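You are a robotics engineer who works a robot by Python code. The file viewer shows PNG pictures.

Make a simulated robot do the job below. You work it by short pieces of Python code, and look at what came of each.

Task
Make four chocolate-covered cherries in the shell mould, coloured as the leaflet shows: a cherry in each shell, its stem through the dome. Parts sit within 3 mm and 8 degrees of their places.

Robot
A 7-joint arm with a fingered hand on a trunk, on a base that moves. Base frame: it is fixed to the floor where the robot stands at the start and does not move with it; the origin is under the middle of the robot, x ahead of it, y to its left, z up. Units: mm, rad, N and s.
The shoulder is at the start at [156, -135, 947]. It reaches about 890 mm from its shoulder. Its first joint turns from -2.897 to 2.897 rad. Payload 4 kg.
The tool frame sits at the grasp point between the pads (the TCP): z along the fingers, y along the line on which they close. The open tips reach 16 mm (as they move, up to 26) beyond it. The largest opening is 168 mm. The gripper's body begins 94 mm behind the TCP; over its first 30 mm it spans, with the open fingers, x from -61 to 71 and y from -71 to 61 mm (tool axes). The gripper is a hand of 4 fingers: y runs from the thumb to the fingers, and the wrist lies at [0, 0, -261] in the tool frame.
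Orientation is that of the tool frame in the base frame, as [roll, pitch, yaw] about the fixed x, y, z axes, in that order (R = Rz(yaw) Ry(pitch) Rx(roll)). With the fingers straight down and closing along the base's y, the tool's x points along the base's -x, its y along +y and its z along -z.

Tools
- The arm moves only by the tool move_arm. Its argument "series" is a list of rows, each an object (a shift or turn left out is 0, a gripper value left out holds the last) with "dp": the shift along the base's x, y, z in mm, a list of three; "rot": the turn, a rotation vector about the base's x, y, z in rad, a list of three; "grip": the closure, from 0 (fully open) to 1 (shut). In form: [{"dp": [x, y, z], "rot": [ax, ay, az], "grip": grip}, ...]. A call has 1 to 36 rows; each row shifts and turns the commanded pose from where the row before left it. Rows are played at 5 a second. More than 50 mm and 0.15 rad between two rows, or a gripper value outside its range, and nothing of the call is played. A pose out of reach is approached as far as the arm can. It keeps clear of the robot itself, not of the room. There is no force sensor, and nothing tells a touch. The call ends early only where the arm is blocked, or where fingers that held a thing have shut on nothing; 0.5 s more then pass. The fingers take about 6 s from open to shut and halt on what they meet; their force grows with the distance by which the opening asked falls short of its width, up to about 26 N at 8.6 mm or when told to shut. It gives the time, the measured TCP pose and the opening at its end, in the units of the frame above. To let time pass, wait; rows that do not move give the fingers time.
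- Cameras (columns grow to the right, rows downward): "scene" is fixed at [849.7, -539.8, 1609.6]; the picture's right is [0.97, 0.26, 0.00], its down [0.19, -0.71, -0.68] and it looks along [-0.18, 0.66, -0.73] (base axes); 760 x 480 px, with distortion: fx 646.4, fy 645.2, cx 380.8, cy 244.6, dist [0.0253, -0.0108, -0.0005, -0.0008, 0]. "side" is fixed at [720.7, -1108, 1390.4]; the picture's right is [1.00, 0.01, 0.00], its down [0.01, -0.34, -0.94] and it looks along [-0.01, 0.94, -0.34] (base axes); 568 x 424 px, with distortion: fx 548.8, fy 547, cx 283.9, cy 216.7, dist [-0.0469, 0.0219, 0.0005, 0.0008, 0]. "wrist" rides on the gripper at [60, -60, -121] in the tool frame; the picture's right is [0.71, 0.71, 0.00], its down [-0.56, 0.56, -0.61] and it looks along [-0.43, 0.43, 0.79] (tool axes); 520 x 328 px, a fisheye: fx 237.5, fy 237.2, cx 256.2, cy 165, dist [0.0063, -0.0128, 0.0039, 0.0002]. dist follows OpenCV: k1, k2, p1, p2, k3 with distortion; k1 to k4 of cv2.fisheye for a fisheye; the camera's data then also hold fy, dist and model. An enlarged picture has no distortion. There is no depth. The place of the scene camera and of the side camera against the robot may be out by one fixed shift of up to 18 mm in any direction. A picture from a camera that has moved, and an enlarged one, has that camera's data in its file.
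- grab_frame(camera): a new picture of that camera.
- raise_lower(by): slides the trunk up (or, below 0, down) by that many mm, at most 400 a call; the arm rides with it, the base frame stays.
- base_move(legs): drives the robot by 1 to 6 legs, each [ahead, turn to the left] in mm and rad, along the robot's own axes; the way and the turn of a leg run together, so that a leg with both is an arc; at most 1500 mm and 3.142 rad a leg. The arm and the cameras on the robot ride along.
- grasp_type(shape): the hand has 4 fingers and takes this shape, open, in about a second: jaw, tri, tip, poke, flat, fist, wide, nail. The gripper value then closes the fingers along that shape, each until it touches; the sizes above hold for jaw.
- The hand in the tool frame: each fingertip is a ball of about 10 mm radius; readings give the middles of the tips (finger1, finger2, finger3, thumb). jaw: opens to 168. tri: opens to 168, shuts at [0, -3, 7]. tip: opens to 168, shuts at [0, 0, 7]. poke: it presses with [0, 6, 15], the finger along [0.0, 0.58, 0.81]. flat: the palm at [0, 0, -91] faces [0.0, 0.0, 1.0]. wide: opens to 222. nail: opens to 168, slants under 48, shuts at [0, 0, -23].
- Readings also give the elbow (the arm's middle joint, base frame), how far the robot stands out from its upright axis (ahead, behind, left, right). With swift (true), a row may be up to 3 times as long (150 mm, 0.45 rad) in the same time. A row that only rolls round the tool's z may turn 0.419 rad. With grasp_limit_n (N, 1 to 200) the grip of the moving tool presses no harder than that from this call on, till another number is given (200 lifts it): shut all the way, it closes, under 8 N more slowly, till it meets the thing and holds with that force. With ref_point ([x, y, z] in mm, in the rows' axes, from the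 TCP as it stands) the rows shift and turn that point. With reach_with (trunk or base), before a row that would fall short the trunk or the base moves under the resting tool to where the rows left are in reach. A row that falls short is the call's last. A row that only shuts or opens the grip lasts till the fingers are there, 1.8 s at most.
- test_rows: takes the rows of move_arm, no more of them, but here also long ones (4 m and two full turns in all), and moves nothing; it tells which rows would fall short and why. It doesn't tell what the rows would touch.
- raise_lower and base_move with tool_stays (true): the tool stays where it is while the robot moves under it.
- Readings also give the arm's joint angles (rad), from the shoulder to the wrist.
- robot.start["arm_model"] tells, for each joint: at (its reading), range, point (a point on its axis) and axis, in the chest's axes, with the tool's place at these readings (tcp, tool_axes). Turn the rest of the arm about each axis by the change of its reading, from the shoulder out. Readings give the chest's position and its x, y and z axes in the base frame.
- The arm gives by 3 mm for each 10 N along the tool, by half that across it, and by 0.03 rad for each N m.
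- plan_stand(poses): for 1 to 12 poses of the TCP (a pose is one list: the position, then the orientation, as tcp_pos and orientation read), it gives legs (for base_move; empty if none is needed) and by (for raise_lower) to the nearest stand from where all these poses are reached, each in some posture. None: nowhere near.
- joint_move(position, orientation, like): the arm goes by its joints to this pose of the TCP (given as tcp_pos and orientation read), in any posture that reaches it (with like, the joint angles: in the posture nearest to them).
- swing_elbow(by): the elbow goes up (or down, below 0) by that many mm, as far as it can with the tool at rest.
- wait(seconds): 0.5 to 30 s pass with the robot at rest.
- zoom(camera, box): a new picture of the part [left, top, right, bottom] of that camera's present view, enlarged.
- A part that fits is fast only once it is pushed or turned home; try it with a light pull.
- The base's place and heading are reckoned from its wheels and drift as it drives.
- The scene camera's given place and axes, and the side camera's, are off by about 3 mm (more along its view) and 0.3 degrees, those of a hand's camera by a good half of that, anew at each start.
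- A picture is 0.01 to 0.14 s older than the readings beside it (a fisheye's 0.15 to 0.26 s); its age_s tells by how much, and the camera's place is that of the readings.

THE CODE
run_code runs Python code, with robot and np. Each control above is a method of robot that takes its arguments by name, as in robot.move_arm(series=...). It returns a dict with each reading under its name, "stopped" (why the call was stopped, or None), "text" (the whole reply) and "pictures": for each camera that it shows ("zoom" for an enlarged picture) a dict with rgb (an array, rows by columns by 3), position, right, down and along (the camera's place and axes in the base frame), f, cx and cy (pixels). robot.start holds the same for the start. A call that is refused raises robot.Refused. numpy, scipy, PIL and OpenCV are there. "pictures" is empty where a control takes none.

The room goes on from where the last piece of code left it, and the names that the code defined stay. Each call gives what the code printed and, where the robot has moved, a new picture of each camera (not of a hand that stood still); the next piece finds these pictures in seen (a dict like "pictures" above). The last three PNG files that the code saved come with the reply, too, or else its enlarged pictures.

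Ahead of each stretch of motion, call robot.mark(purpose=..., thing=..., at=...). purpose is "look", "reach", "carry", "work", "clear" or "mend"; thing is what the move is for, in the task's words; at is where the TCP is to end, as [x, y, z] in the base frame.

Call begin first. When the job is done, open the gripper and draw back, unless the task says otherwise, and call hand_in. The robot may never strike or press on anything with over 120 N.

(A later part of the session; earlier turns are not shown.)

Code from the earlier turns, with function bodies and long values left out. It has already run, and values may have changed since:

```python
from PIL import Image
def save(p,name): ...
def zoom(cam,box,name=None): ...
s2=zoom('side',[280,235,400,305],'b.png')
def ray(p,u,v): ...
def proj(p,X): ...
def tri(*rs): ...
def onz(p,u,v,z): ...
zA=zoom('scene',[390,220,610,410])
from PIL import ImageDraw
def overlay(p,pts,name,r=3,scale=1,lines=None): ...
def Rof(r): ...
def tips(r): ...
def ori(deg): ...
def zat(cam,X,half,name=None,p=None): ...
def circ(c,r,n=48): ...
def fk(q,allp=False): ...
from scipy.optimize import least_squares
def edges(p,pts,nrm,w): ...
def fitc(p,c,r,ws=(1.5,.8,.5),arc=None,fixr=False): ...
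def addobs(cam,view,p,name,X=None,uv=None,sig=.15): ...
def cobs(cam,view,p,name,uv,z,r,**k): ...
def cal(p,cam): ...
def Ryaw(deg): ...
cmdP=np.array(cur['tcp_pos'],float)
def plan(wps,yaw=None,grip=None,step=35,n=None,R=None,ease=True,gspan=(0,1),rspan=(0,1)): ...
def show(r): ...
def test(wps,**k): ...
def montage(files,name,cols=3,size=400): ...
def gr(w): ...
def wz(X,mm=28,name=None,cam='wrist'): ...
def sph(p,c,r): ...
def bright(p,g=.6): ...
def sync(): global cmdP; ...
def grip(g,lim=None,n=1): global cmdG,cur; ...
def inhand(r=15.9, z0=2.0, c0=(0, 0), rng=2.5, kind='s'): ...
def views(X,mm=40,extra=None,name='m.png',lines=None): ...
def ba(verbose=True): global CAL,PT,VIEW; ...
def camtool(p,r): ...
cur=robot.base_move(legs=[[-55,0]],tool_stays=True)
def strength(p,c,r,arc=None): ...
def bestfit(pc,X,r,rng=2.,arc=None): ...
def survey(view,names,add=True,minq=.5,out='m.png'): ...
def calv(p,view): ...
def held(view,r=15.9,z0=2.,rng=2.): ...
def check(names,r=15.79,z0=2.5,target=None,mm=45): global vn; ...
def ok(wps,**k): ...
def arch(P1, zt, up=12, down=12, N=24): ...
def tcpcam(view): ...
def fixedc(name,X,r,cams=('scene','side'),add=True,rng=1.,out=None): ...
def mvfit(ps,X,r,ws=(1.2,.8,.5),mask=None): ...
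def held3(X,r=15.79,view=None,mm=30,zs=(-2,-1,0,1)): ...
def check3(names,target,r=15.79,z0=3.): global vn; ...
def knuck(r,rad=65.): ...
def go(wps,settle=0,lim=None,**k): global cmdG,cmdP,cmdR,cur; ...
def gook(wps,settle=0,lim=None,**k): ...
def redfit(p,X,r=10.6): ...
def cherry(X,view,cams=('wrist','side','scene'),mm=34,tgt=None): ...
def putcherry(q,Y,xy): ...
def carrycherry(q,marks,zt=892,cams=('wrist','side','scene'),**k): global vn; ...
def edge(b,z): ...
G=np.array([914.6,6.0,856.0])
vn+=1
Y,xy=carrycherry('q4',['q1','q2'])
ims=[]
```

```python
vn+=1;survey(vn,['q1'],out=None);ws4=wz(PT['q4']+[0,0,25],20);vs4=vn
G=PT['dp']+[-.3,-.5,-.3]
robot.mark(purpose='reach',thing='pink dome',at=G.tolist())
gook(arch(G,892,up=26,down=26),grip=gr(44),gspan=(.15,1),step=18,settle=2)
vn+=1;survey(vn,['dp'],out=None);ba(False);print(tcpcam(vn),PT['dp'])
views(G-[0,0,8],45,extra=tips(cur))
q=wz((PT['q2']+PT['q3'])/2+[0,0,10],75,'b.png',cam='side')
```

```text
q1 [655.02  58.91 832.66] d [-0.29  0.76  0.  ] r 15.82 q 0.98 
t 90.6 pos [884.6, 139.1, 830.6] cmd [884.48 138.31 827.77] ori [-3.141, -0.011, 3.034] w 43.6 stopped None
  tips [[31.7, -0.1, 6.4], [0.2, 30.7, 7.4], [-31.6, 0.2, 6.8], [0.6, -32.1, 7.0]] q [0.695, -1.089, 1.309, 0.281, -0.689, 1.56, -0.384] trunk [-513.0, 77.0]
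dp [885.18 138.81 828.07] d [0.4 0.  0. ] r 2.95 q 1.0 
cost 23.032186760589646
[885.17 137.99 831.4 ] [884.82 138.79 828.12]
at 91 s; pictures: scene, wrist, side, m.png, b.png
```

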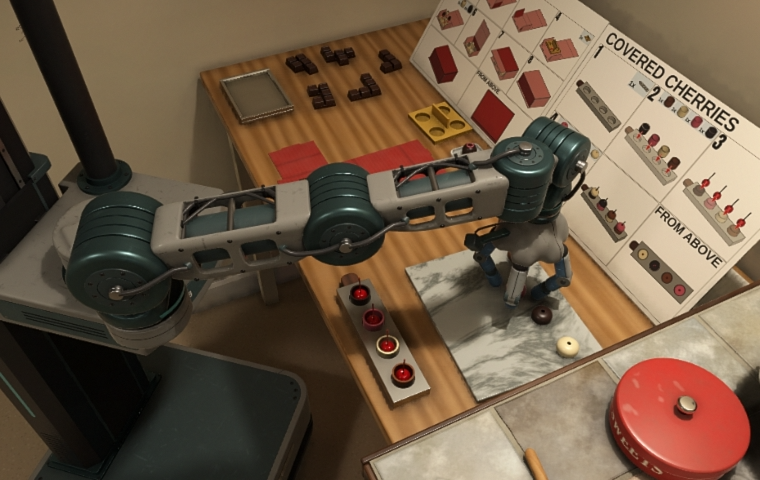

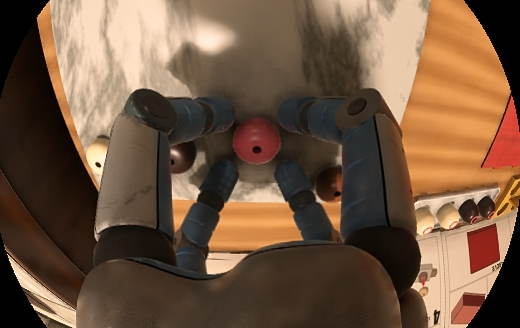

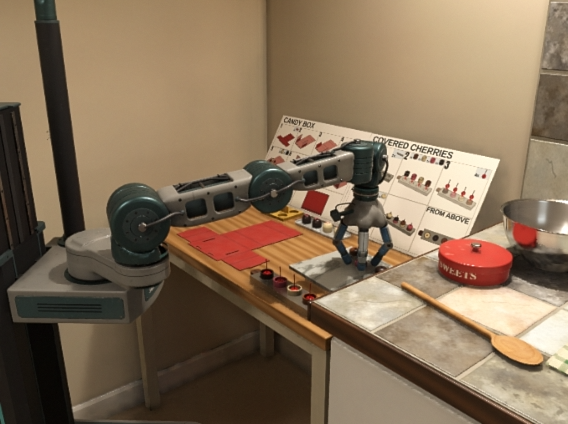

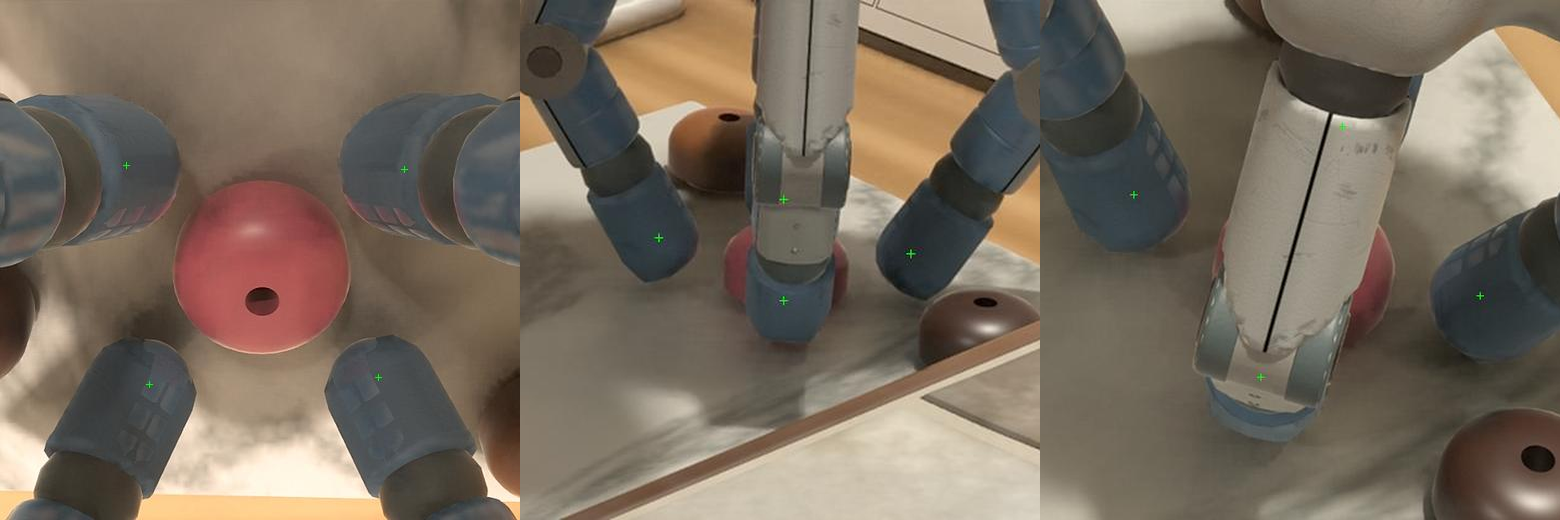

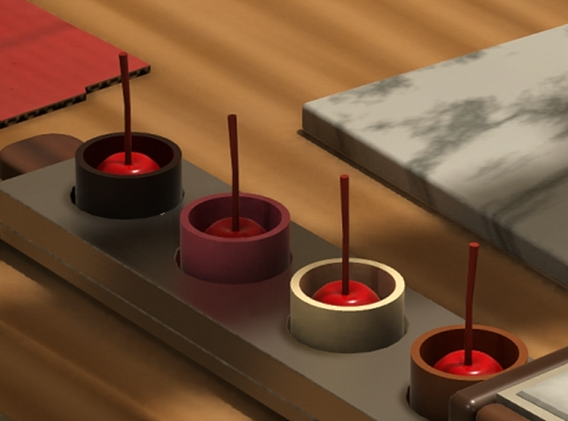

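```python
for k in '1234':
    X=fixedc('q'+k,PT['q'+k],15.79,add=False);print('   shift',X-PT['q'+k])
SP={};ims=[]
for cam in ('scene','side'):
    for k in '1234':
        X=PT['q'+k]+[0,0,31.3];p=wz(X,10,cam=cam);SP[cam,k]=p;pc=cal(p,cam);u,v=proj(pc,X)[0];u=int(u)-30;v=int(v)-25
        SP[cam,k,'o']=(u,v)
        im=Image.fromarray(p['rgb'].astype('uint8')).crop((u,v,u+60,v+60)).resize((360,360),Image.BICUBIC);ims.append(im)
montage(ims,'m.png',cols=4,size=360)
```

```text
scene q1 [655.49  58.07 832.7 ] 15.76 0.95
  side q1 [655.38  58.06 832.7 ] 15.75 0.98
 -> q1 [655.45  58.1  832.72] 0.03
   shift [ 0.11 -0.07  0.02]
  scene q2 [687.88  17.76 832.78] 15.8 0.98
  side q2 [687.79  17.55 832.78] 15.81 1.0
 -> q2 [687.83  17.89 832.65] 0.01
   shift [-0.03  0.25 -0.13]
  scene q3 [720.07 -23.32 832.92] 15.82 0.99
  side q3 [719.98 -23.56 832.92] 15.88 1.0
 -> q3 [720.03 -23.19 832.77] 0.0
   shift [-0.    0.17 -0.15]
  scene q4 [752.72 -62.26 832.93] 15.77 0.97
  side q4 [752.65 -62.44 832.93] 15.76 0.91
 -> q4 [752.7  -62.17 832.82] 0.0
   shift [ 0.    0.06 -0.11]
at 91 s; pictures: m.png
```

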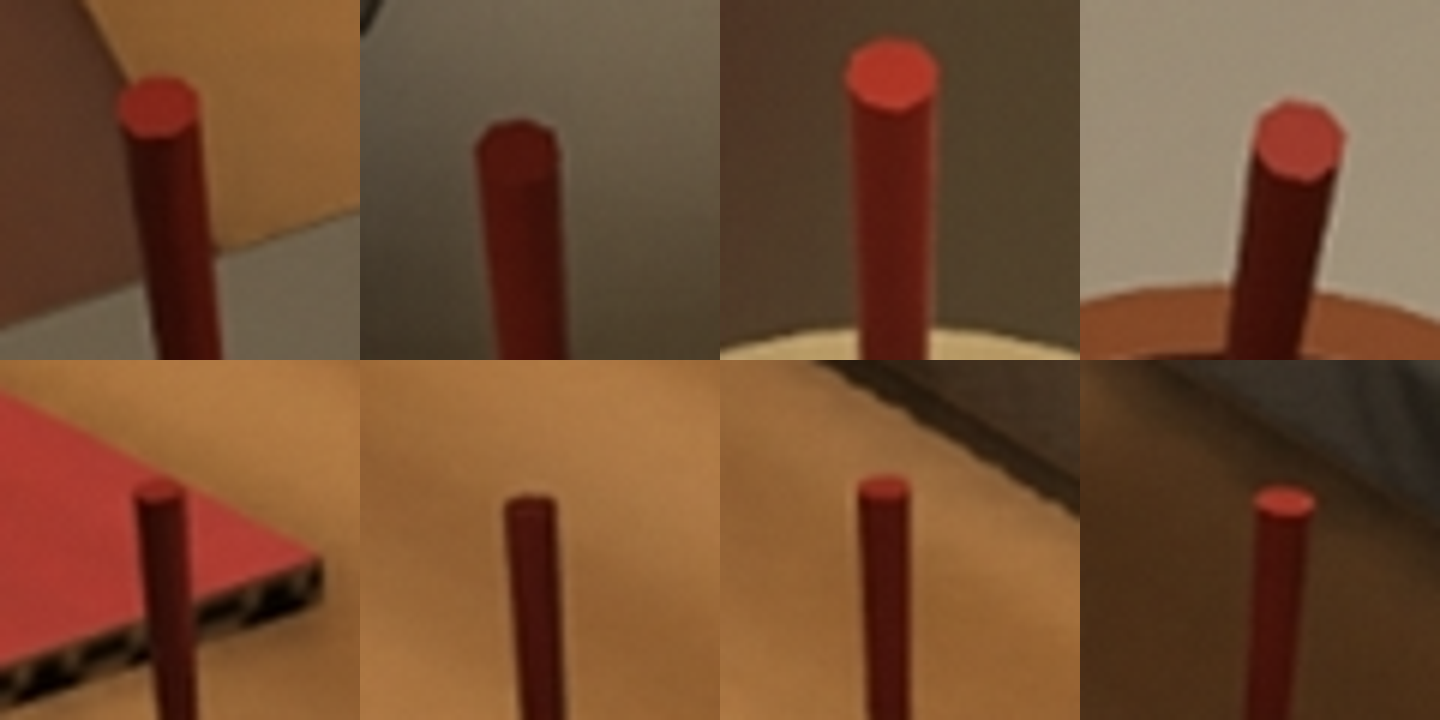

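```python
uv={('scene','1'):(159,107),('scene','2'):(157,152),('scene','3'):(172,74),('scene','4'):(220,141),('side','1'):(160,130),('side','2'):(170,146),('side','3'):(164,127),('side','4'):(204,142)}
ST={}
for k in '1234':
    rs=[]
    for cam in ('scene','side'):
        o=SP[cam,k,'o'];a=uv[cam,k];rs.append(ray(cal(SP[cam,k],cam),o[0]+a[0]/6-.5,o[1]+a[1]/6-.5))
    X,e=tri(*rs);ST[k]=X-PT['q'+k];print(k,ST[k],round(e[0],2))
gook([cmdP+[0,0,-2]],n=1)
grip(1,5)
views(G-[0,0,8],45,extra=[PT['dp']])
```

```text
1 [-1.14  1.16 32.05] 0.0
2 [-0.77 -0.41 31.94] 0.05
3 [-1.07  2.33 31.75] 0.03
4 [ 0.8   0.38 31.76] 0.02
t 91.1 pos [886.1, 138.8, 828.4] cmd [884.48 138.31 825.77] ori [-3.141, -0.011, 3.034] w 43.6 stopped None
  tips [[31.7, -0.1, 6.4], [0.2, 30.7, 7.4], [-30.7, -0.5, 7.1], [0.6, -32.1, 7.0]] q [0.696, -1.091, 1.316, 0.272, -0.689, 1.56, -0.384] trunk [-513.0, 77.0]
t 92.4 pos [886.0, 138.8, 828.0] cmd [884.48 138.31 825.77] ori [-3.141, -0.011, 3.034] w 28.6 stopped None
  tips [[21.4, -0.1, 6.1], [-0.7, 22.5, 7.0], [-23.2, -0.3, 5.6], [0.3, -22.7, 5.8]] q [0.696, -1.091, 1.318, 0.272, -0.689, 1.56, -0.384] trunk [-513.0, 77.0]
at 92 s; pictures: scene, wrist, side, m.png
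```

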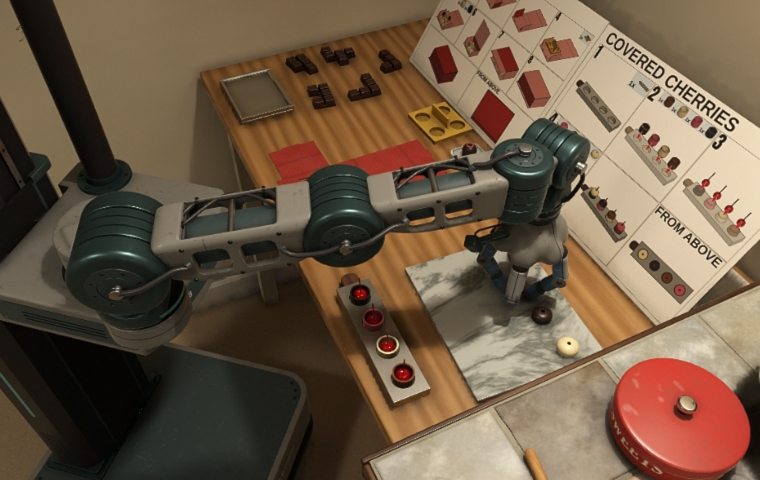

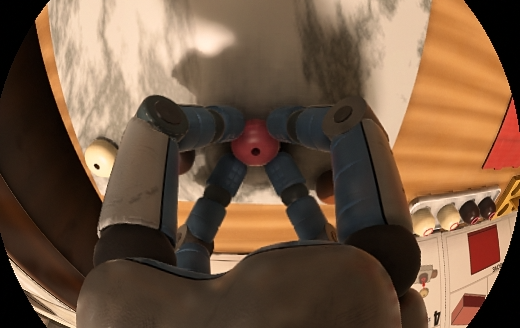

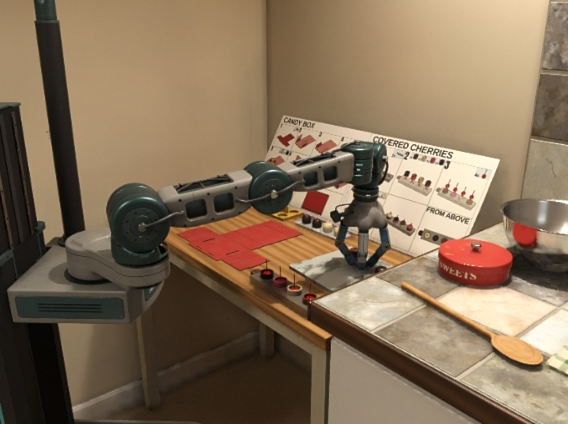

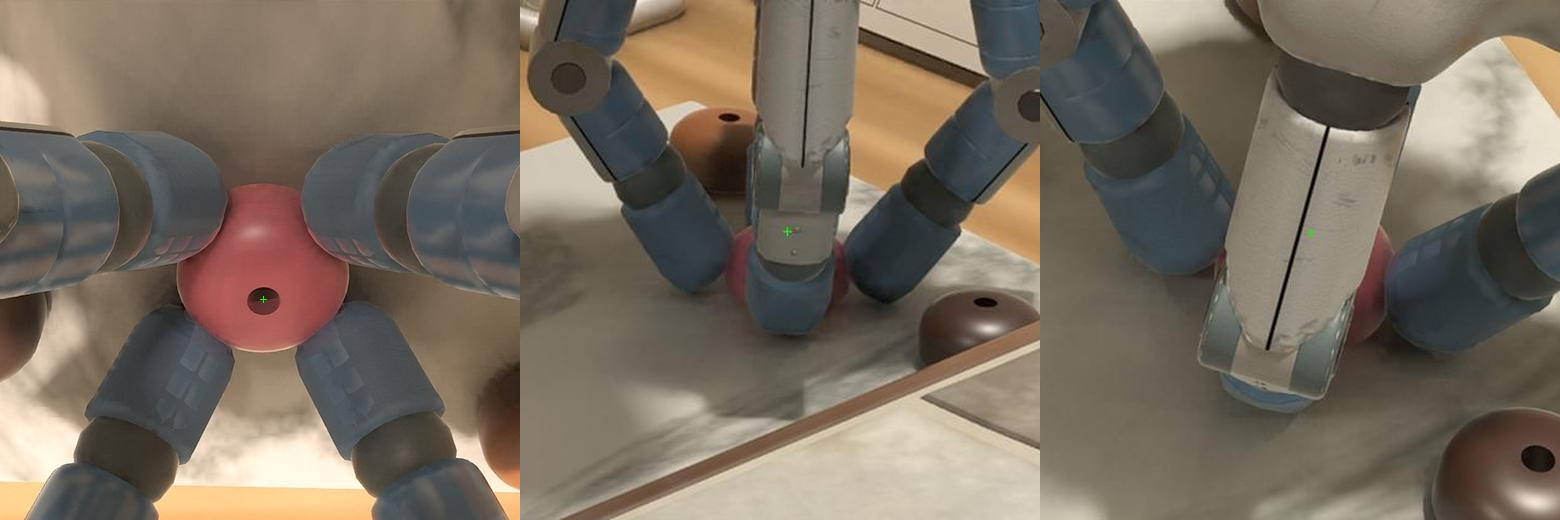

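```python
DP=dict(R=15.8,hc=7.5,hs=13.5,rh=2.87)
def dome_pts(p,X,P=DP):
    # outline points (3D, relative to hole top X) and their outward directions
    C=p['position']-X;az=np.arctan2(C[1],C[0]);D=np.hypot(C[0],C[1]);R,hc,hs=P['R'],P['hc'],P['hs'];out=[];nr=[]
    top=hc*np.sqrt(1-(P['rh']/R)**2)
    Sx=np.array([R,R,hc]);c0=np.array([0,0,-top]);Cs=(C-c0)/Sx;L=np.linalg.norm(Cs);d=Cs/L
    a=np.cross(d,[0,0,1.]);a/=np.linalg.norm(a);b=np.cross(d,a)
    for t in np.linspace(0,2*np.pi,90,endpoint=False):
        s=d/L+np.sqrt(1-1/L**2)*(a*np.cos(t)+b*np.sin(t))
        if s[2]>0:out.append(c0+s*Sx);nr.append(s/Sx)
    ac=np.arccos(R/D)
    for sg in (-1,1):
        e=np.array([np.cos(az+sg*ac),np.sin(az+sg*ac),0])
        for z in np.linspace(-top,-hs,7):out.append(R*e+[0,0,z]);nr.append(e)
    for t in np.linspace(-ac,ac,40):
        e=np.array([np.cos(az+t),np.sin(az+t),0]);Pn=R*e+[0,0,-hs];n=np.cross([-e[1],e[0],0],C-Pn);out.append(Pn);nr.append(n*np.sign(n@e))
    for t in np.linspace(0,2*np.pi,36,endpoint=False):
        e=np.array([np.cos(t),np.sin(t),0]);Pn=P['rh']*e;n=np.cross([-e[1],e[0],0],C-Pn);out.append(Pn);nr.append(n*np.sign(n@e))
    nr=np.array(nr);return np.array(out),nr/np.linalg.norm(nr,axis=1)[:,None]
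def domefit(ps,X,ws=(1.3,.8,.5)):
    X=np.array(X,float)
    for w in ws:
        dat=[]
        for p in ps:
            M,Nn=dome_pts(p,X);sc=p['f']/np.linalg.norm(X-p['position'])
            q=proj(p,X+M);n=proj(p,X+M+.1*Nn)-q;n/=np.linalg.norm(n,axis=1)[:,None]
            E,g,okk=edges(p,q,n,max(w*sc,1.5));okk&=g>0.04;dat.append((p,M,E,n,okk,sc))
        s=least_squares(lambda x:np.concatenate([((proj(p,x+M)-E)*n).sum(1)[k]/sc for p,M,E,n,k,sc in dat]),X,loss='cauchy',f_scale=.15);X=s.x
    return X,int((np.abs(s.fun)<.2).sum())
def dome3(X,view,cams=('wrist','side','scene'),extra=None,mm=32,zs=(-2,-1,0,1,2),name='m.png',lines=None):
    ps=[(calv(wz(X-[0,0,10],mm),view) if c=='wrist' else cal(wz(X-[0,0,10],mm,cam=c),c)) for c in cams]
    if cams[0]=='wrist':X=bestfit(ps[0],X,2.87)[0]
    d=X-ps[0]['position'];d/=d[2]
    res=[domefit(ps,X+d*z) for z in zs]
    Y,k=max(res,key=lambda a:a[1]);print('dome',Y,k,[(float(round(a[0][2],1)),a[1]) for a in res])
    ims=[]
    for p in ps:
        overlay(bright(p,.7),extra,'_t.jpg',scale=2,r=6,lines=lines);im=Image.open('_t.jpg').copy();dr=ImageDraw.Draw(im)
        for u,v in (proj(p,Y+dome_pts(p,Y)[0][::2])+.5)*2-.5:dr.ellipse([u-1,v-1,u+1,v+1],fill=(0,255,255))
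        w,h=im.size;ims.append(im.crop(((w-h)//2,0,(w+h)//2,h)))
    montage(ims,name,size=560);return Y
print(dome3(PT['dm'],vn,cams=('scene','side'),name='_x.jpg')-PT['dm'])
def carrydome(k,thing,marks,zt=896,**kw):
    global vn
    Q=PT['q'+k]+ST[k]
    robot.mark(purpose='carry',thing=thing,at=(PT['q'+k]+[0,0,13.5]).tolist())
    gook(arch([Q[0]-.5,Q[1]-.6,884.5],zt,up=15,down=3),step=18,settle=2,**kw)
    return lookdome(k,marks)
def lookdome(k,marks):
    global vn
    vn+=1;survey(vn,marks,out='a.png');ba(False);print(VIEW[vn],tcpcam(vn))
    Y=dome3(tcpcam(vn)-[0,0,.7],vn,extra=[PT['q'+k]+ST[k]],lines=[circ(PT['q'+k],15.79)]);print('stem-hole',PT['q'+k]+ST[k]-Y,'rim-hole',PT['q'+k]-Y);return Y
Y=carrydome('4','pink dome',['q1','q2'])
```

```text
dome [877.49 212.89 827.96] 109 [(828.0, 107), (828.0, 109), (828.0, 109), (828.0, 108), (830.4, 81)]
[-0.35 -0.11 -0.19]
t 96.3 pos [753.3, -62.7, 885.0] cmd [753.   -62.45 884.5 ] ori [-3.141, -0.011, 3.034] w 28.5 stopped None
  tips [[21.6, 0.3, 6.8], [-0.7, 22.5, 7.0], [-23.2, -0.3, 5.6], [0.3, -22.7, 5.8]] q [1.663, -1.735, 1.103, 0.48, -1.169, 1.567, -0.225] trunk [-513.0, 77.0]
q1 [655.4   56.59 832.7 ] d [ 0.06 -1.57  0.  ] r 15.73 q 0.99 
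q2 [687.65  16.21 832.78] d [-0.22 -1.44  0.  ] r 15.73 q 0.65 
cost 23.744728099960167
[ 0.17  0.65  0.76  0.34 -0.05  0.11] [754.01 -62.99 885.22]
dome [753.77 -63.43 884.97] 218 [(885.0, 218), (885.0, 213), (885.1, 213), (885.1, 210), (885.1, 213)]
stem-hole [ -0.29   1.56 -20.35] rim-hole [ -1.09   1.18 -52.11]
at 96 s; pictures: scene, wrist, side, a.png, m.png
```

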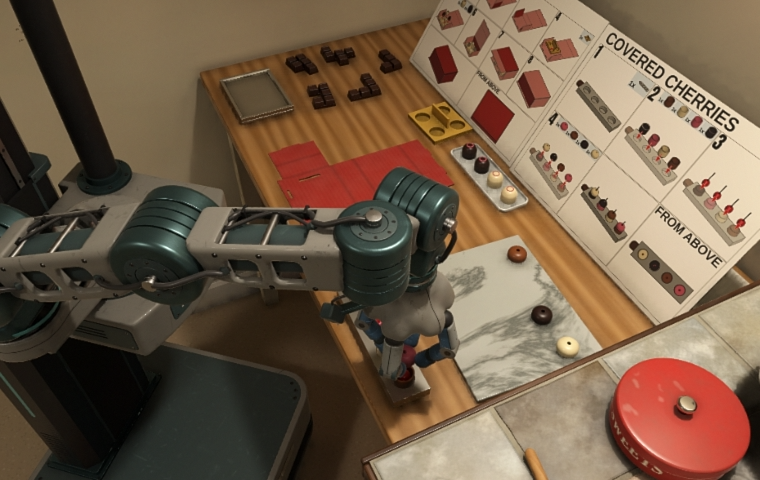

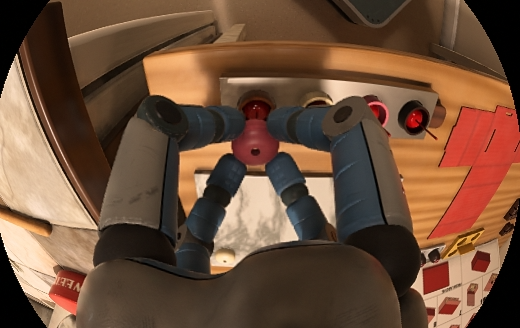

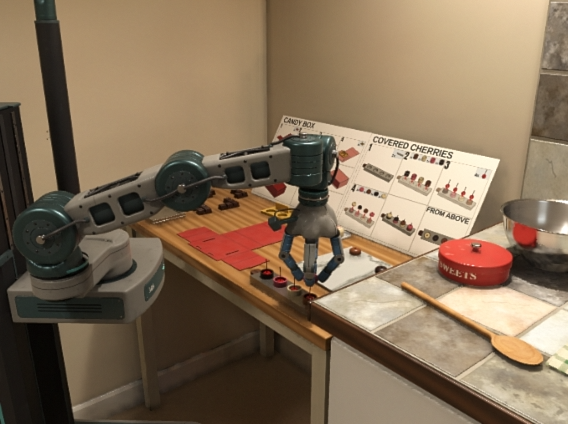

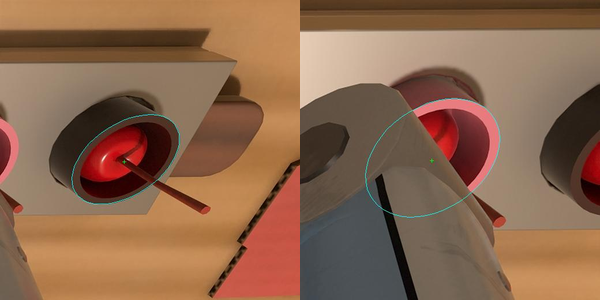

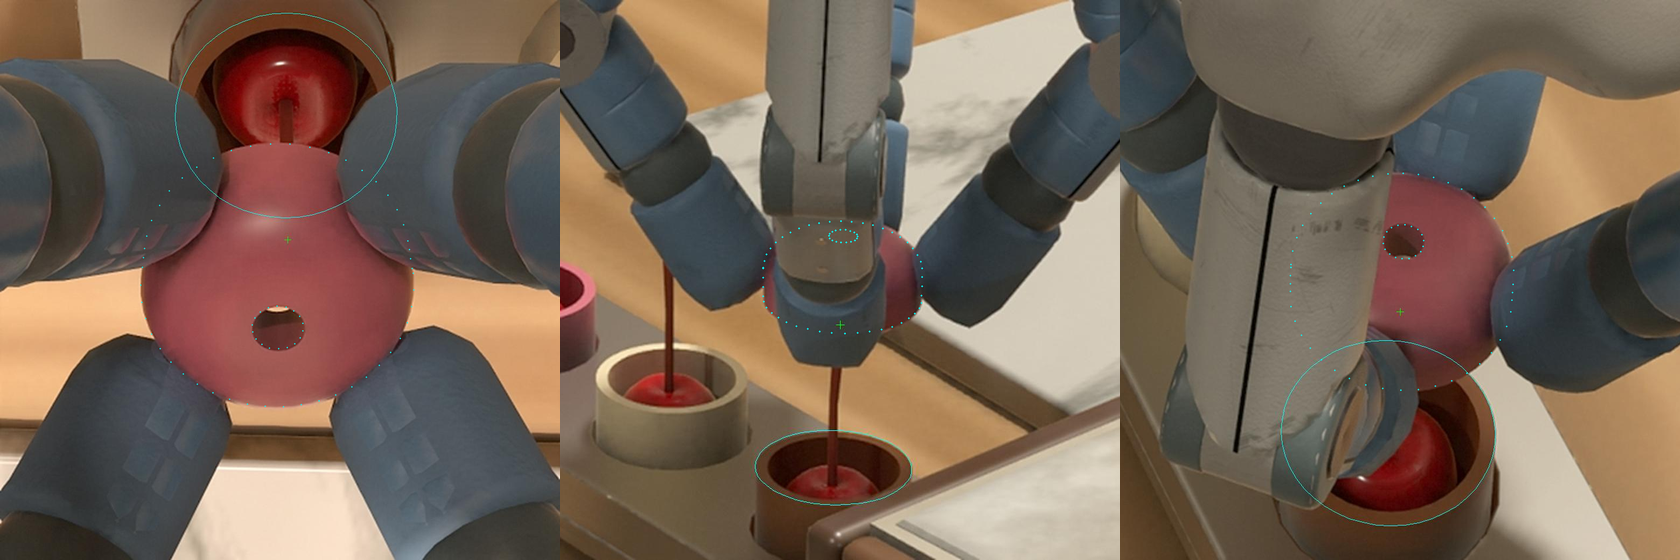

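```python
def thread(k,Y,marks):
    tip=PT['q'+k]+ST[k]*[.8,.8,1]-Y;rim=PT['q'+k]+ST[k]*[.2,.2,0]-Y;P0=cmdP.copy()
    gook([P0+[tip[0],tip[1],-5],P0+[tip[0],tip[1],tip[2]-2],P0+[rim[0],rim[1],rim[2]+20.5]],step=5,settle=1)
    return lookdome(k,marks)
Y=thread('4',Y,['q1','q2'])
```

```text
t 98.0 pos [752.6, -60.4, 853.8] cmd [752.06 -61.19 852.89] ori [-3.141, -0.011, 3.034] w 28.5 stopped None
  tips [[21.6, 0.3, 6.8], [-0.7, 22.5, 7.0], [-23.2, -0.3, 5.6], [0.3, -22.7, 5.8]] q [1.712, -1.785, 1.227, 0.358, -1.192, 1.567, -0.202] trunk [-513.0, 77.0]
q1 [654.72  58.75 832.63] d [-0.61  0.57  0.  ] r 15.74 q 0.98 
q2 [687.13  18.42 832.71] d [-0.7   0.79  0.  ] r 15.88 q 0.69 
cost 24.397875318982976
[ 0.6  -0.66  0.03 -0.02 -0.04 -0.13] [752.25 -60.24 853.57]
dome [751.64 -61.04 853.98] 193 [(852.3, 175), (852.4, 176), (852.4, 176), (852.6, 179), (854.0, 193)]
stem-hole [ 1.8  -0.8  10.67] rim-hole [  1.    -1.18 -21.08]
at 98 s; pictures: scene, wrist, side, a.png, m.png
```

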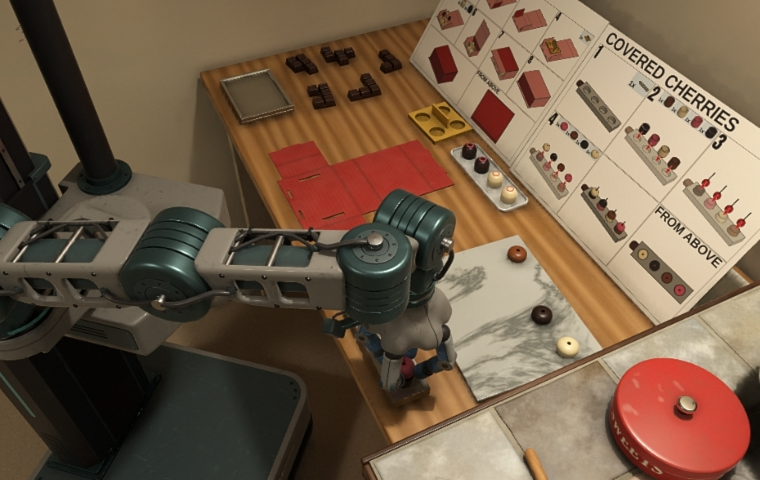

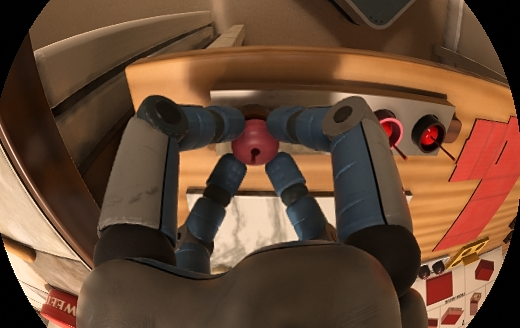

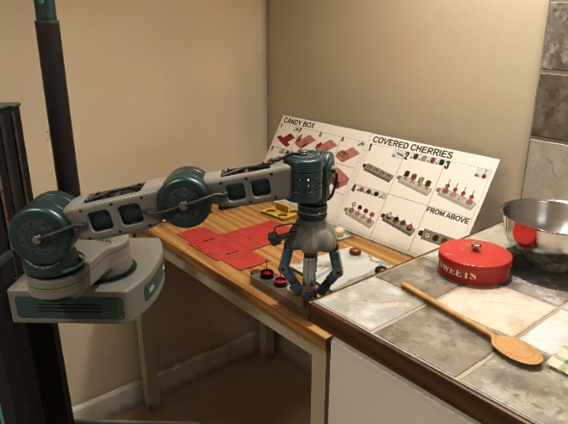

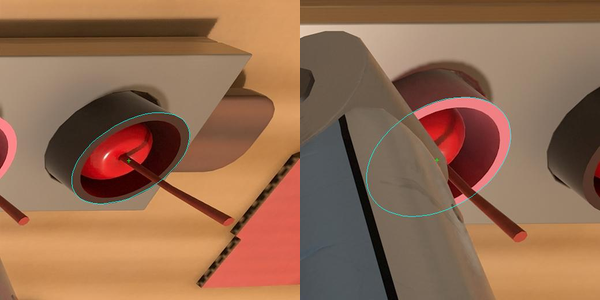

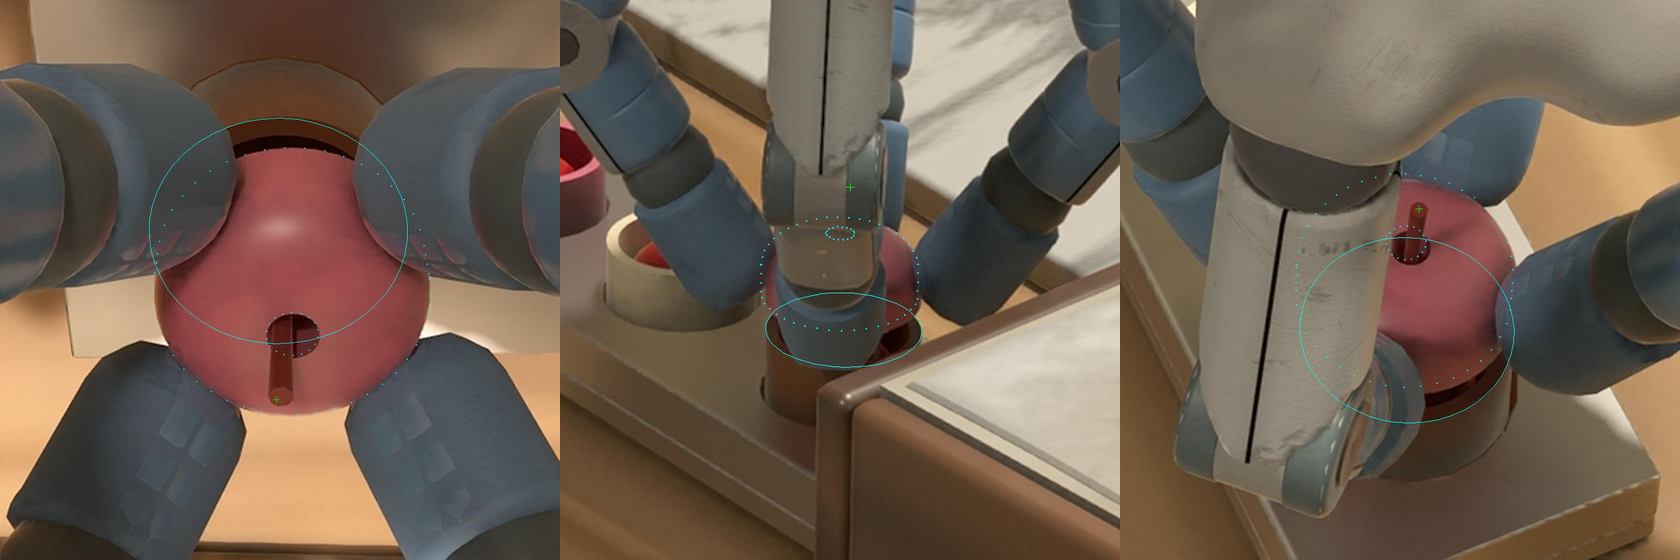

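```python
P0=cmdP.copy()
gook([P0+[.6,-.8,-1.5],P0+[.6,-.8,-7.6]],n=3,settle=1)
Y=lookdome('4',['q1','q2'])
```

```text
t 98.9 pos [752.5, -61.4, 847.2] cmd [752.66 -61.99 845.29] ori [-3.141, -0.011, 3.034] w 28.5 stopped None
  tips [[22.5, 0.6, 5.3], [-0.7, 22.5, 7.0], [-23.2, -0.3, 5.6], [0.3, -22.7, 5.8]] q [1.719, -1.791, 1.253, 0.332, -1.196, 1.567, -0.201] trunk [-513.0, 77.0]
q1 [657.23  56.27 832.65] d [ 1.92 -1.94  0.  ] r 15.71 q 0.99 
q2 [689.64  15.99 832.74] d [ 1.85 -1.71  0.  ] r 15.79 q 0.74 
cost 26.395913007806087
[-1.62  0.88  0.61  0.34  0.31  0.16] [752.88 -61.04 846.93]
dome [752.57 -61.6  846.68] 216 [(844.4, 171), (846.6, 210), (846.7, 216), (846.7, 215), (846.8, 215)]
stem-hole [ 0.93 -0.26 17.87] rim-hole [  0.13  -0.64 -13.89]
at 99 s; pictures: scene, wrist, side, a.png, m.png
```

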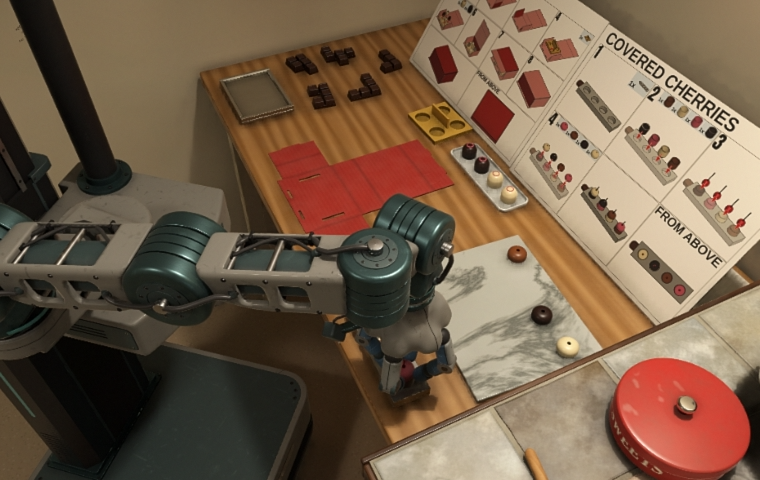

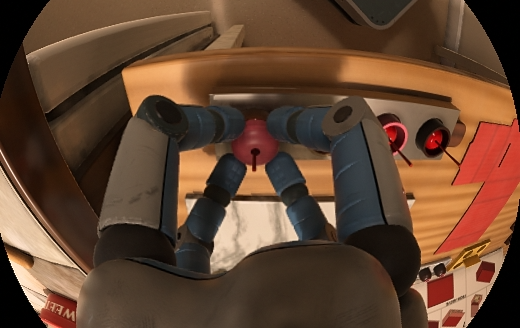

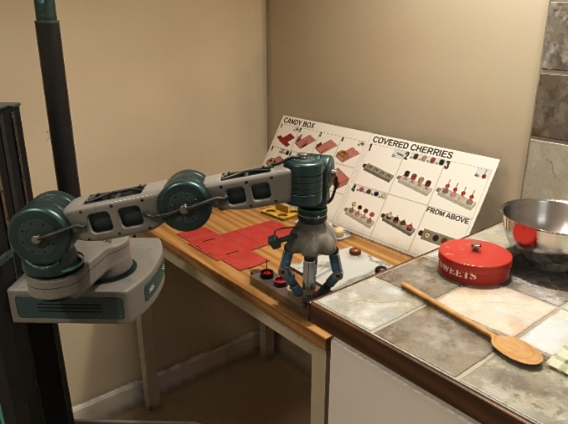

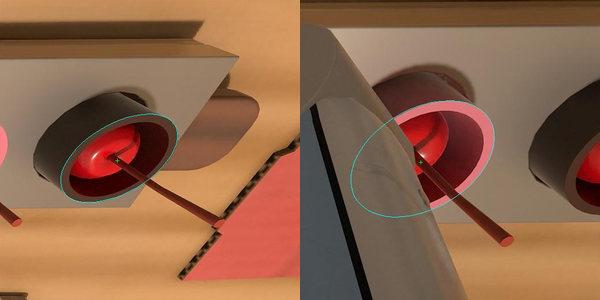

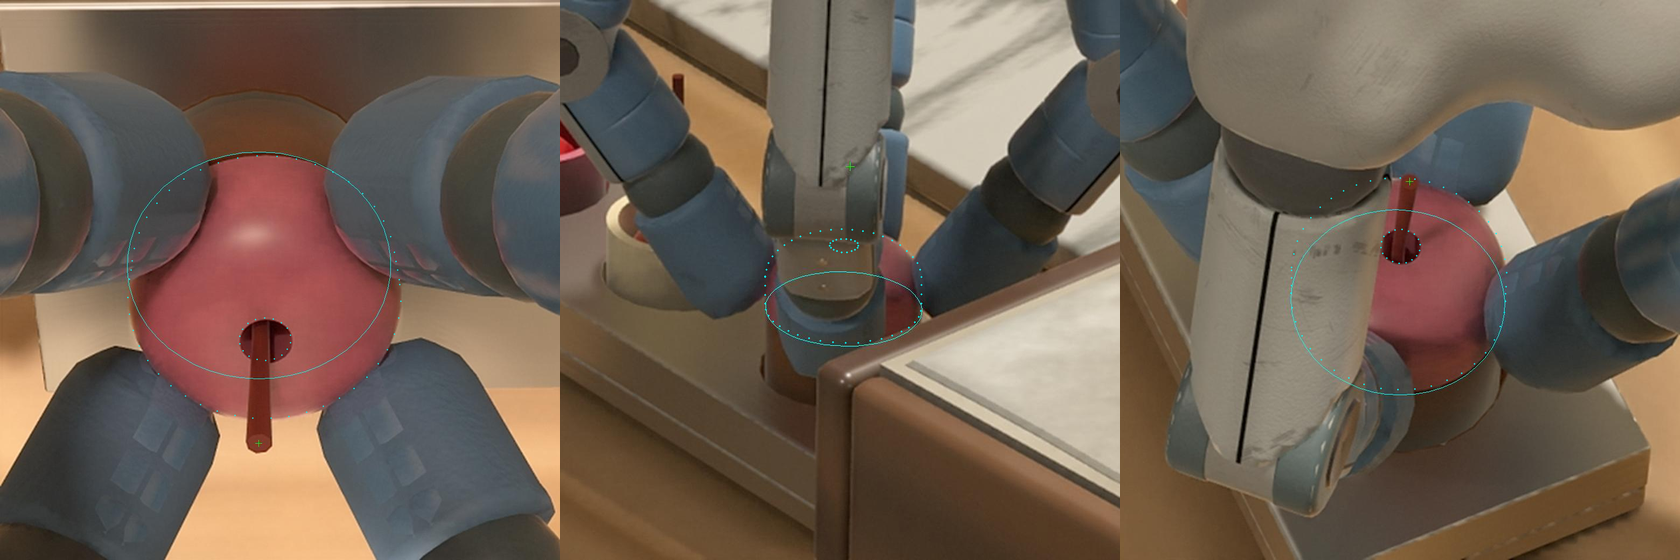

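```python
robot.mark(purpose='clear',thing='pink dome',at=(cmdP+[0,0,40]).tolist())
grip(gr(44))
Y=lookdome('4',['q1'])
if abs(Y[2]-PT['q4'][2]-13.7)<1.2:
    G=PT['dm']+[-.3,-.6,-1.6]
    robot.mark(purpose='reach',thing='milk dome',at=G.tolist())
    gook(arch(G,898,up=40,down=26),step=20,settle=2)
    vn+=1;survey(vn,['dm'],out=None);ba(False);print(tcpcam(vn),PT['dm'])
    print(dome3(PT['q4']+[0,0,13.6],vn,cams=('scene','side'),name='a.png')-PT['q4'])
    views(G-[0,0,8],45,extra=tips(cur))
```

```text
t 99.9 pos [752.6, -61.4, 847.2] cmd [752.66 -61.99 845.29] ori [-3.141, -0.011, 3.034] w 44.4 stopped None
  tips [[32.0, -0.4, 7.1], [0.4, 30.0, 6.3], [-30.7, -0.5, 7.1], [-0.6, -31.2, 5.6]] q [1.719, -1.791, 1.253, 0.332, -1.196, 1.567, -0.201] trunk [-513.0, 77.0]
q1 [656.99  57.31 832.54] d [ 1.66 -0.89  0.  ] r 15.8 q 0.99 
cost 27.44534152762196
[-1.32  0.16  0.47  0.17  0.28  0.32] [753.19 -61.67 846.81]
dome [752.58 -62.29 847.23] 268 [(845.4, 192), (847.0, 263), (847.2, 259), (847.2, 268), (847.3, 262)]
stem-hole [ 0.99  0.43 17.27] rim-hole [  0.18   0.05 -14.49]
t 104.6 pos [878.2, 213.0, 827.9] cmd [877.59 212.56 826.39] ori [-3.141, -0.011, 3.034] w 44.8 stopped None
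  tips [[32.0, -0.4, 7.1], [0.4, 30.0, 6.3], [-30.7, -0.5, 7.1], [-0.6, -31.2, 5.6]] q [0.511, -1.016, 1.314, 0.278, -0.621, 1.559, -0.342] trunk [-513.0, 77.0]
dm [877.31 213.34 827.99] d [-0.58  0.18  0.  ] r 2.93 q 1.0 
cost 27.58124178998345
[877.63 212.39 829.21] [877.8  213.21 827.96]
dome [752.57 -61.65 846.6 ] 230 [(846.6, 230), (846.7, 226), (846.7, 227), (846.7, 227), (846.7, 228)]
[-0.17  0.57 13.87]
at 105 s; pictures: scene, wrist, side, a.png, m.png
```

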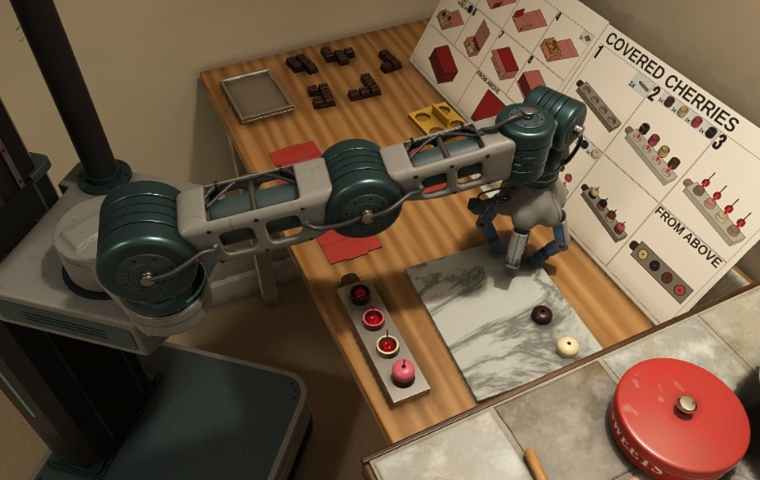

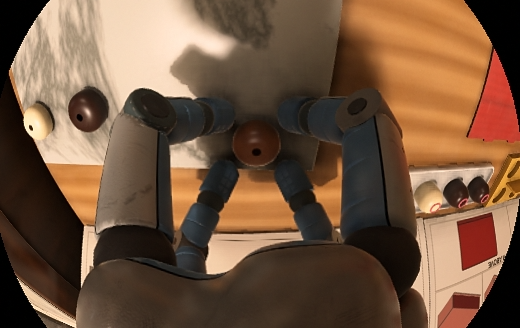

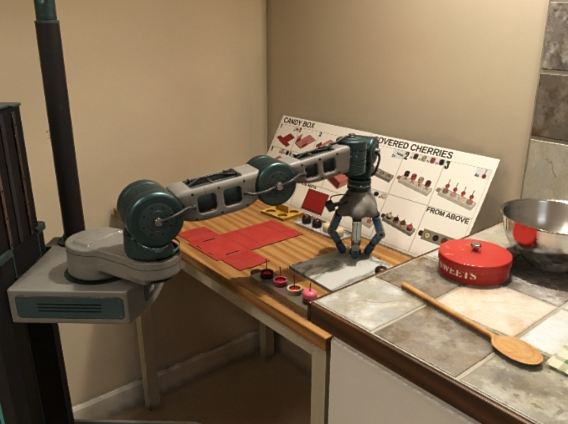

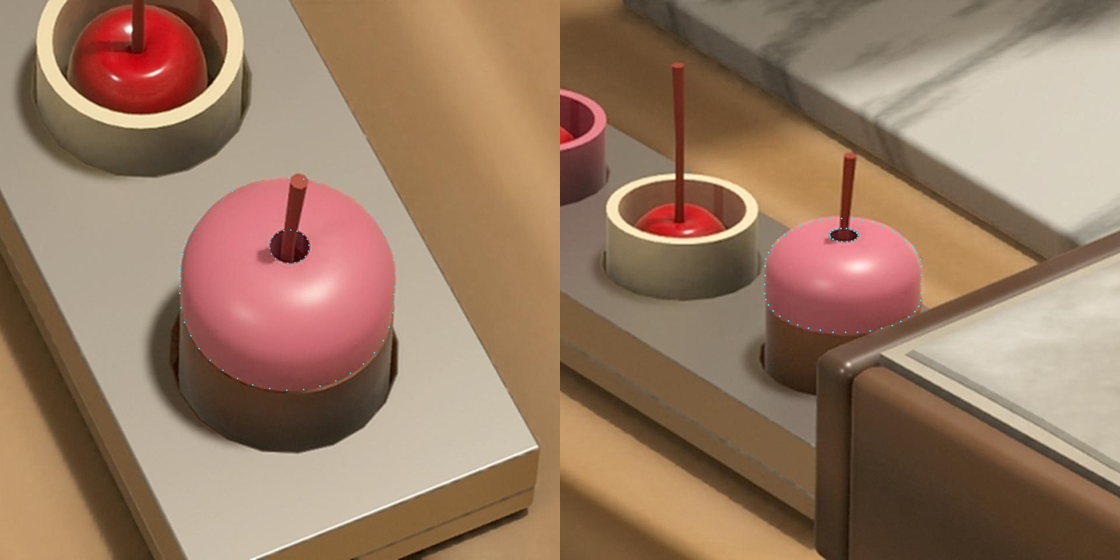

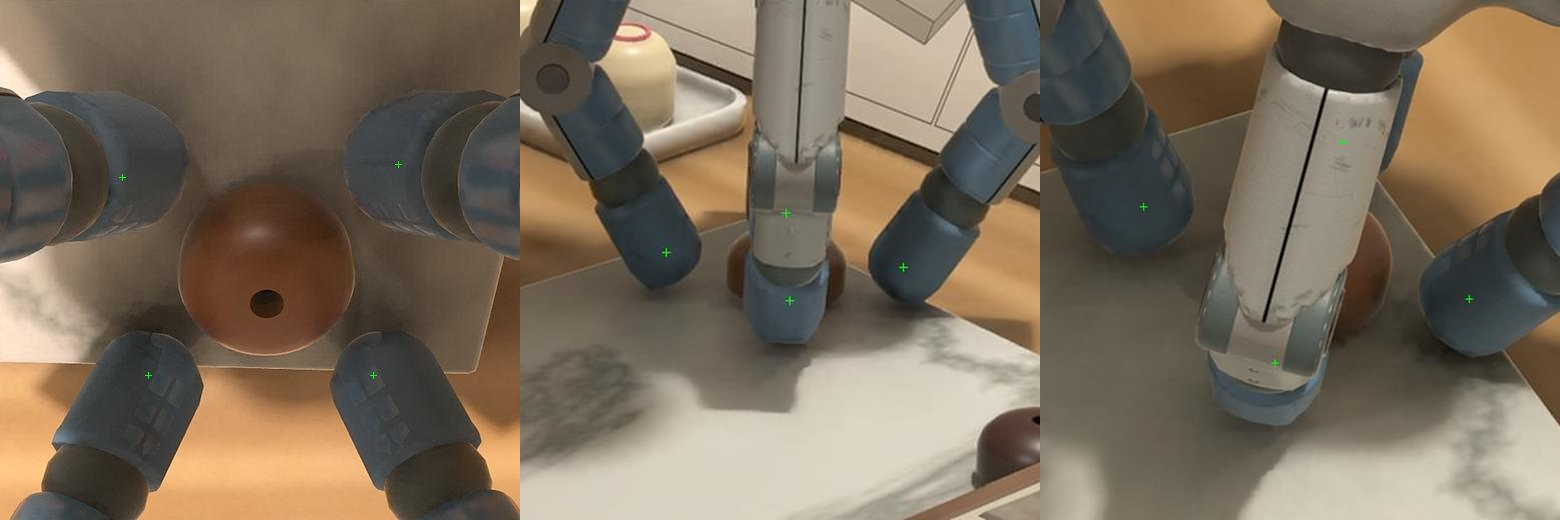

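```python
grip(1,5)
assert 20<cur['width']<34
Y=carrydome('3','milk dome',['q1'])
```

```text
t 106.0 pos [878.3, 213.0, 828.1] cmd [877.59 212.56 826.39] ori [-3.141, -0.011, 3.034] w 29.7 stopped None
  tips [[22.4, -0.4, 6.2], [-0.3, 22.4, 6.1], [-23.5, 0.4, 5.7], [0.6, -24.2, 6.3]] q [0.511, -1.016, 1.312, 0.278, -0.621, 1.559, -0.342] trunk [-513.0, 77.0]
t 110.5 pos [718.6, -20.7, 886.3] cmd [718.48 -21.61 884.5 ] ori [-3.141, -0.011, 3.034] w 29.9 stopped None
  tips [[22.4, -0.4, 6.2], [0.3, 21.8, 6.7], [-23.5, 0.4, 5.7], [0.6, -24.2, 6.3]] q [1.813, -1.963, 1.103, 0.482, -1.178, 1.567, -0.14] trunk [-513.0, 77.0]
q1 [655.25  58.94 832.46] d [-0.06  0.73  0.  ] r 15.75 q 0.71 
cost 27.716387501777206
[ 0.05 -0.38 -0.29 -0.18 -0.02 -0.01] [719.55 -20.86 885.53]
dome [718.91 -21.82 884.83] 203 [(884.8, 196), (884.8, 200), (884.8, 202), (884.8, 198), (884.8, 203)]
stem-hole [  0.07   0.82 -20.36] rim-hole [  1.14  -1.52 -52.11]
at 111 s; pictures: scene, wrist, side, a.png, m.png
```

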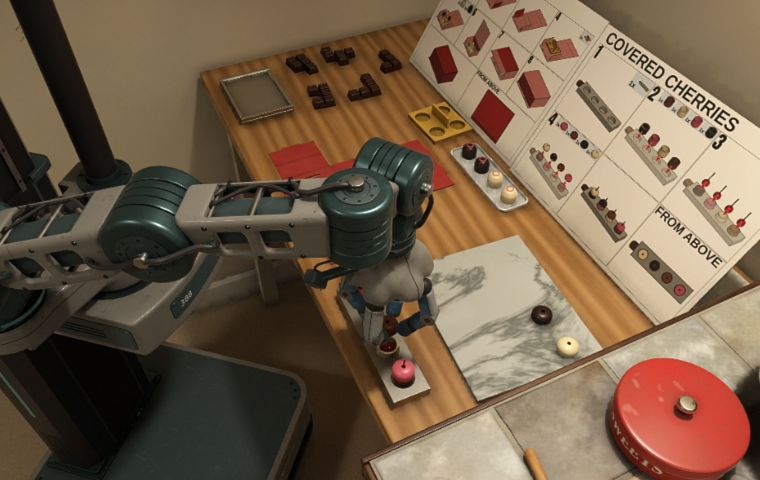

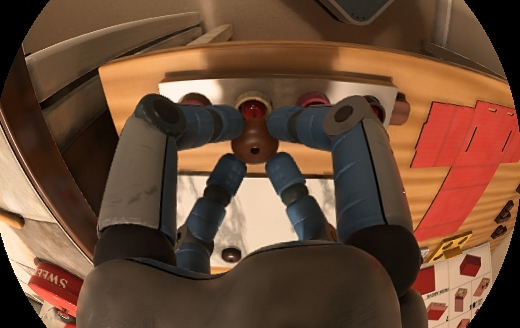

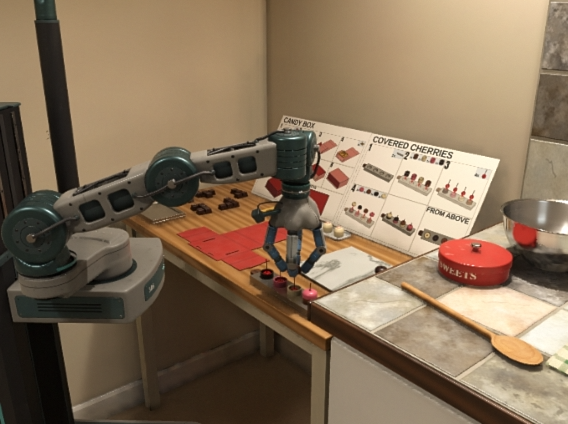

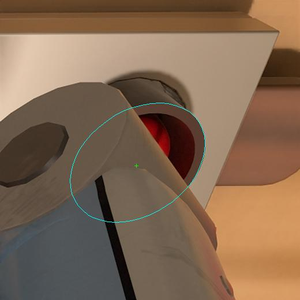

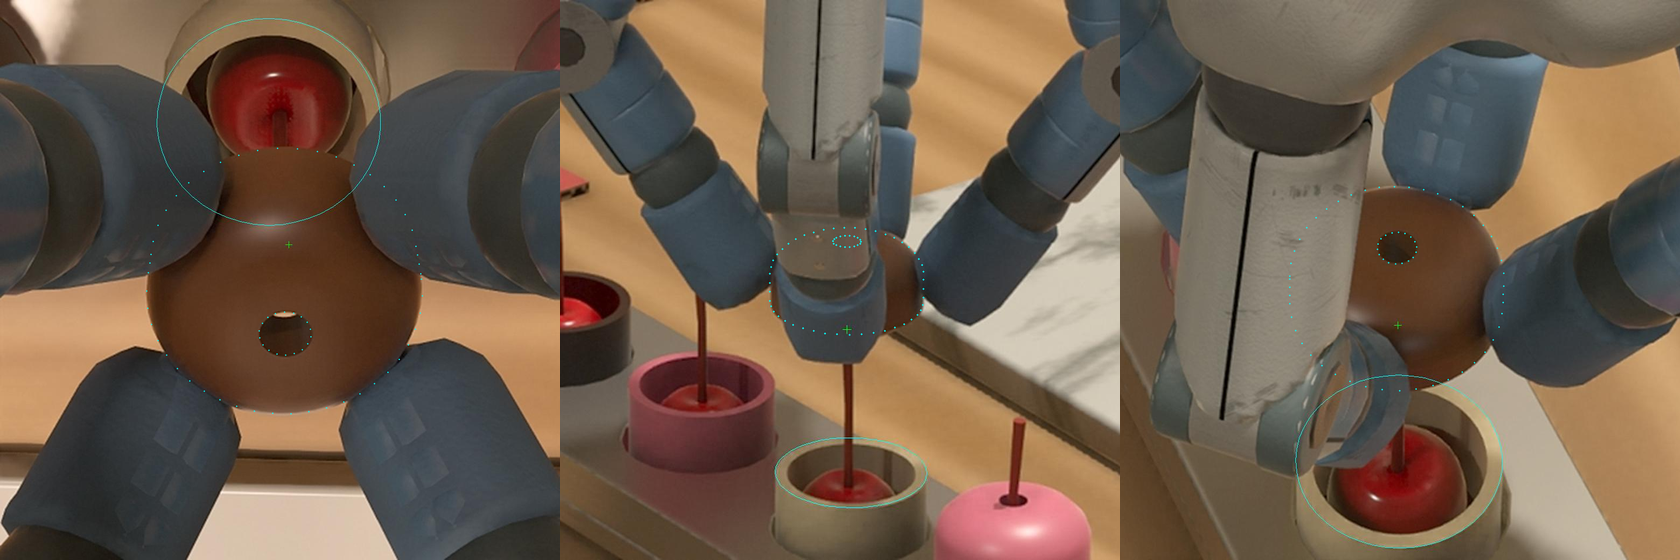

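```python
Y=thread('3',Y,['q1'])
```

```text
t 112.2 pos [719.0, -22.1, 854.4] cmd [719.41 -22.66 852.89] ori [-3.141, -0.011, 3.034] w 30.7 stopped None
  tips [[23.7, -0.1, 6.0], [0.3, 21.8, 6.7], [-23.5, 0.4, 5.7], [0.6, -24.2, 6.3]] q [1.862, -2.0, 1.227, 0.358, -1.204, 1.567, -0.124] trunk [-513.0, 77.0]
q1 [655.63  56.28 832.47] d [ 0.32 -1.97  0.  ] r 15.68 q 0.63 
cost 28.64444780881649
[-0.28  0.95  0.86  0.39  0.07  0.06] [719.67 -22.53 854.98]
dome [719.46 -23.36 853.39] 163 [(853.1, 148), (853.3, 152), (853.4, 163), (855.3, 144), (855.9, 162)]
stem-hole [-0.48  2.34 11.03] rim-hole [  0.59   0.01 -20.72]
at 112 s; pictures: scene, wrist, side, a.png, m.png
```

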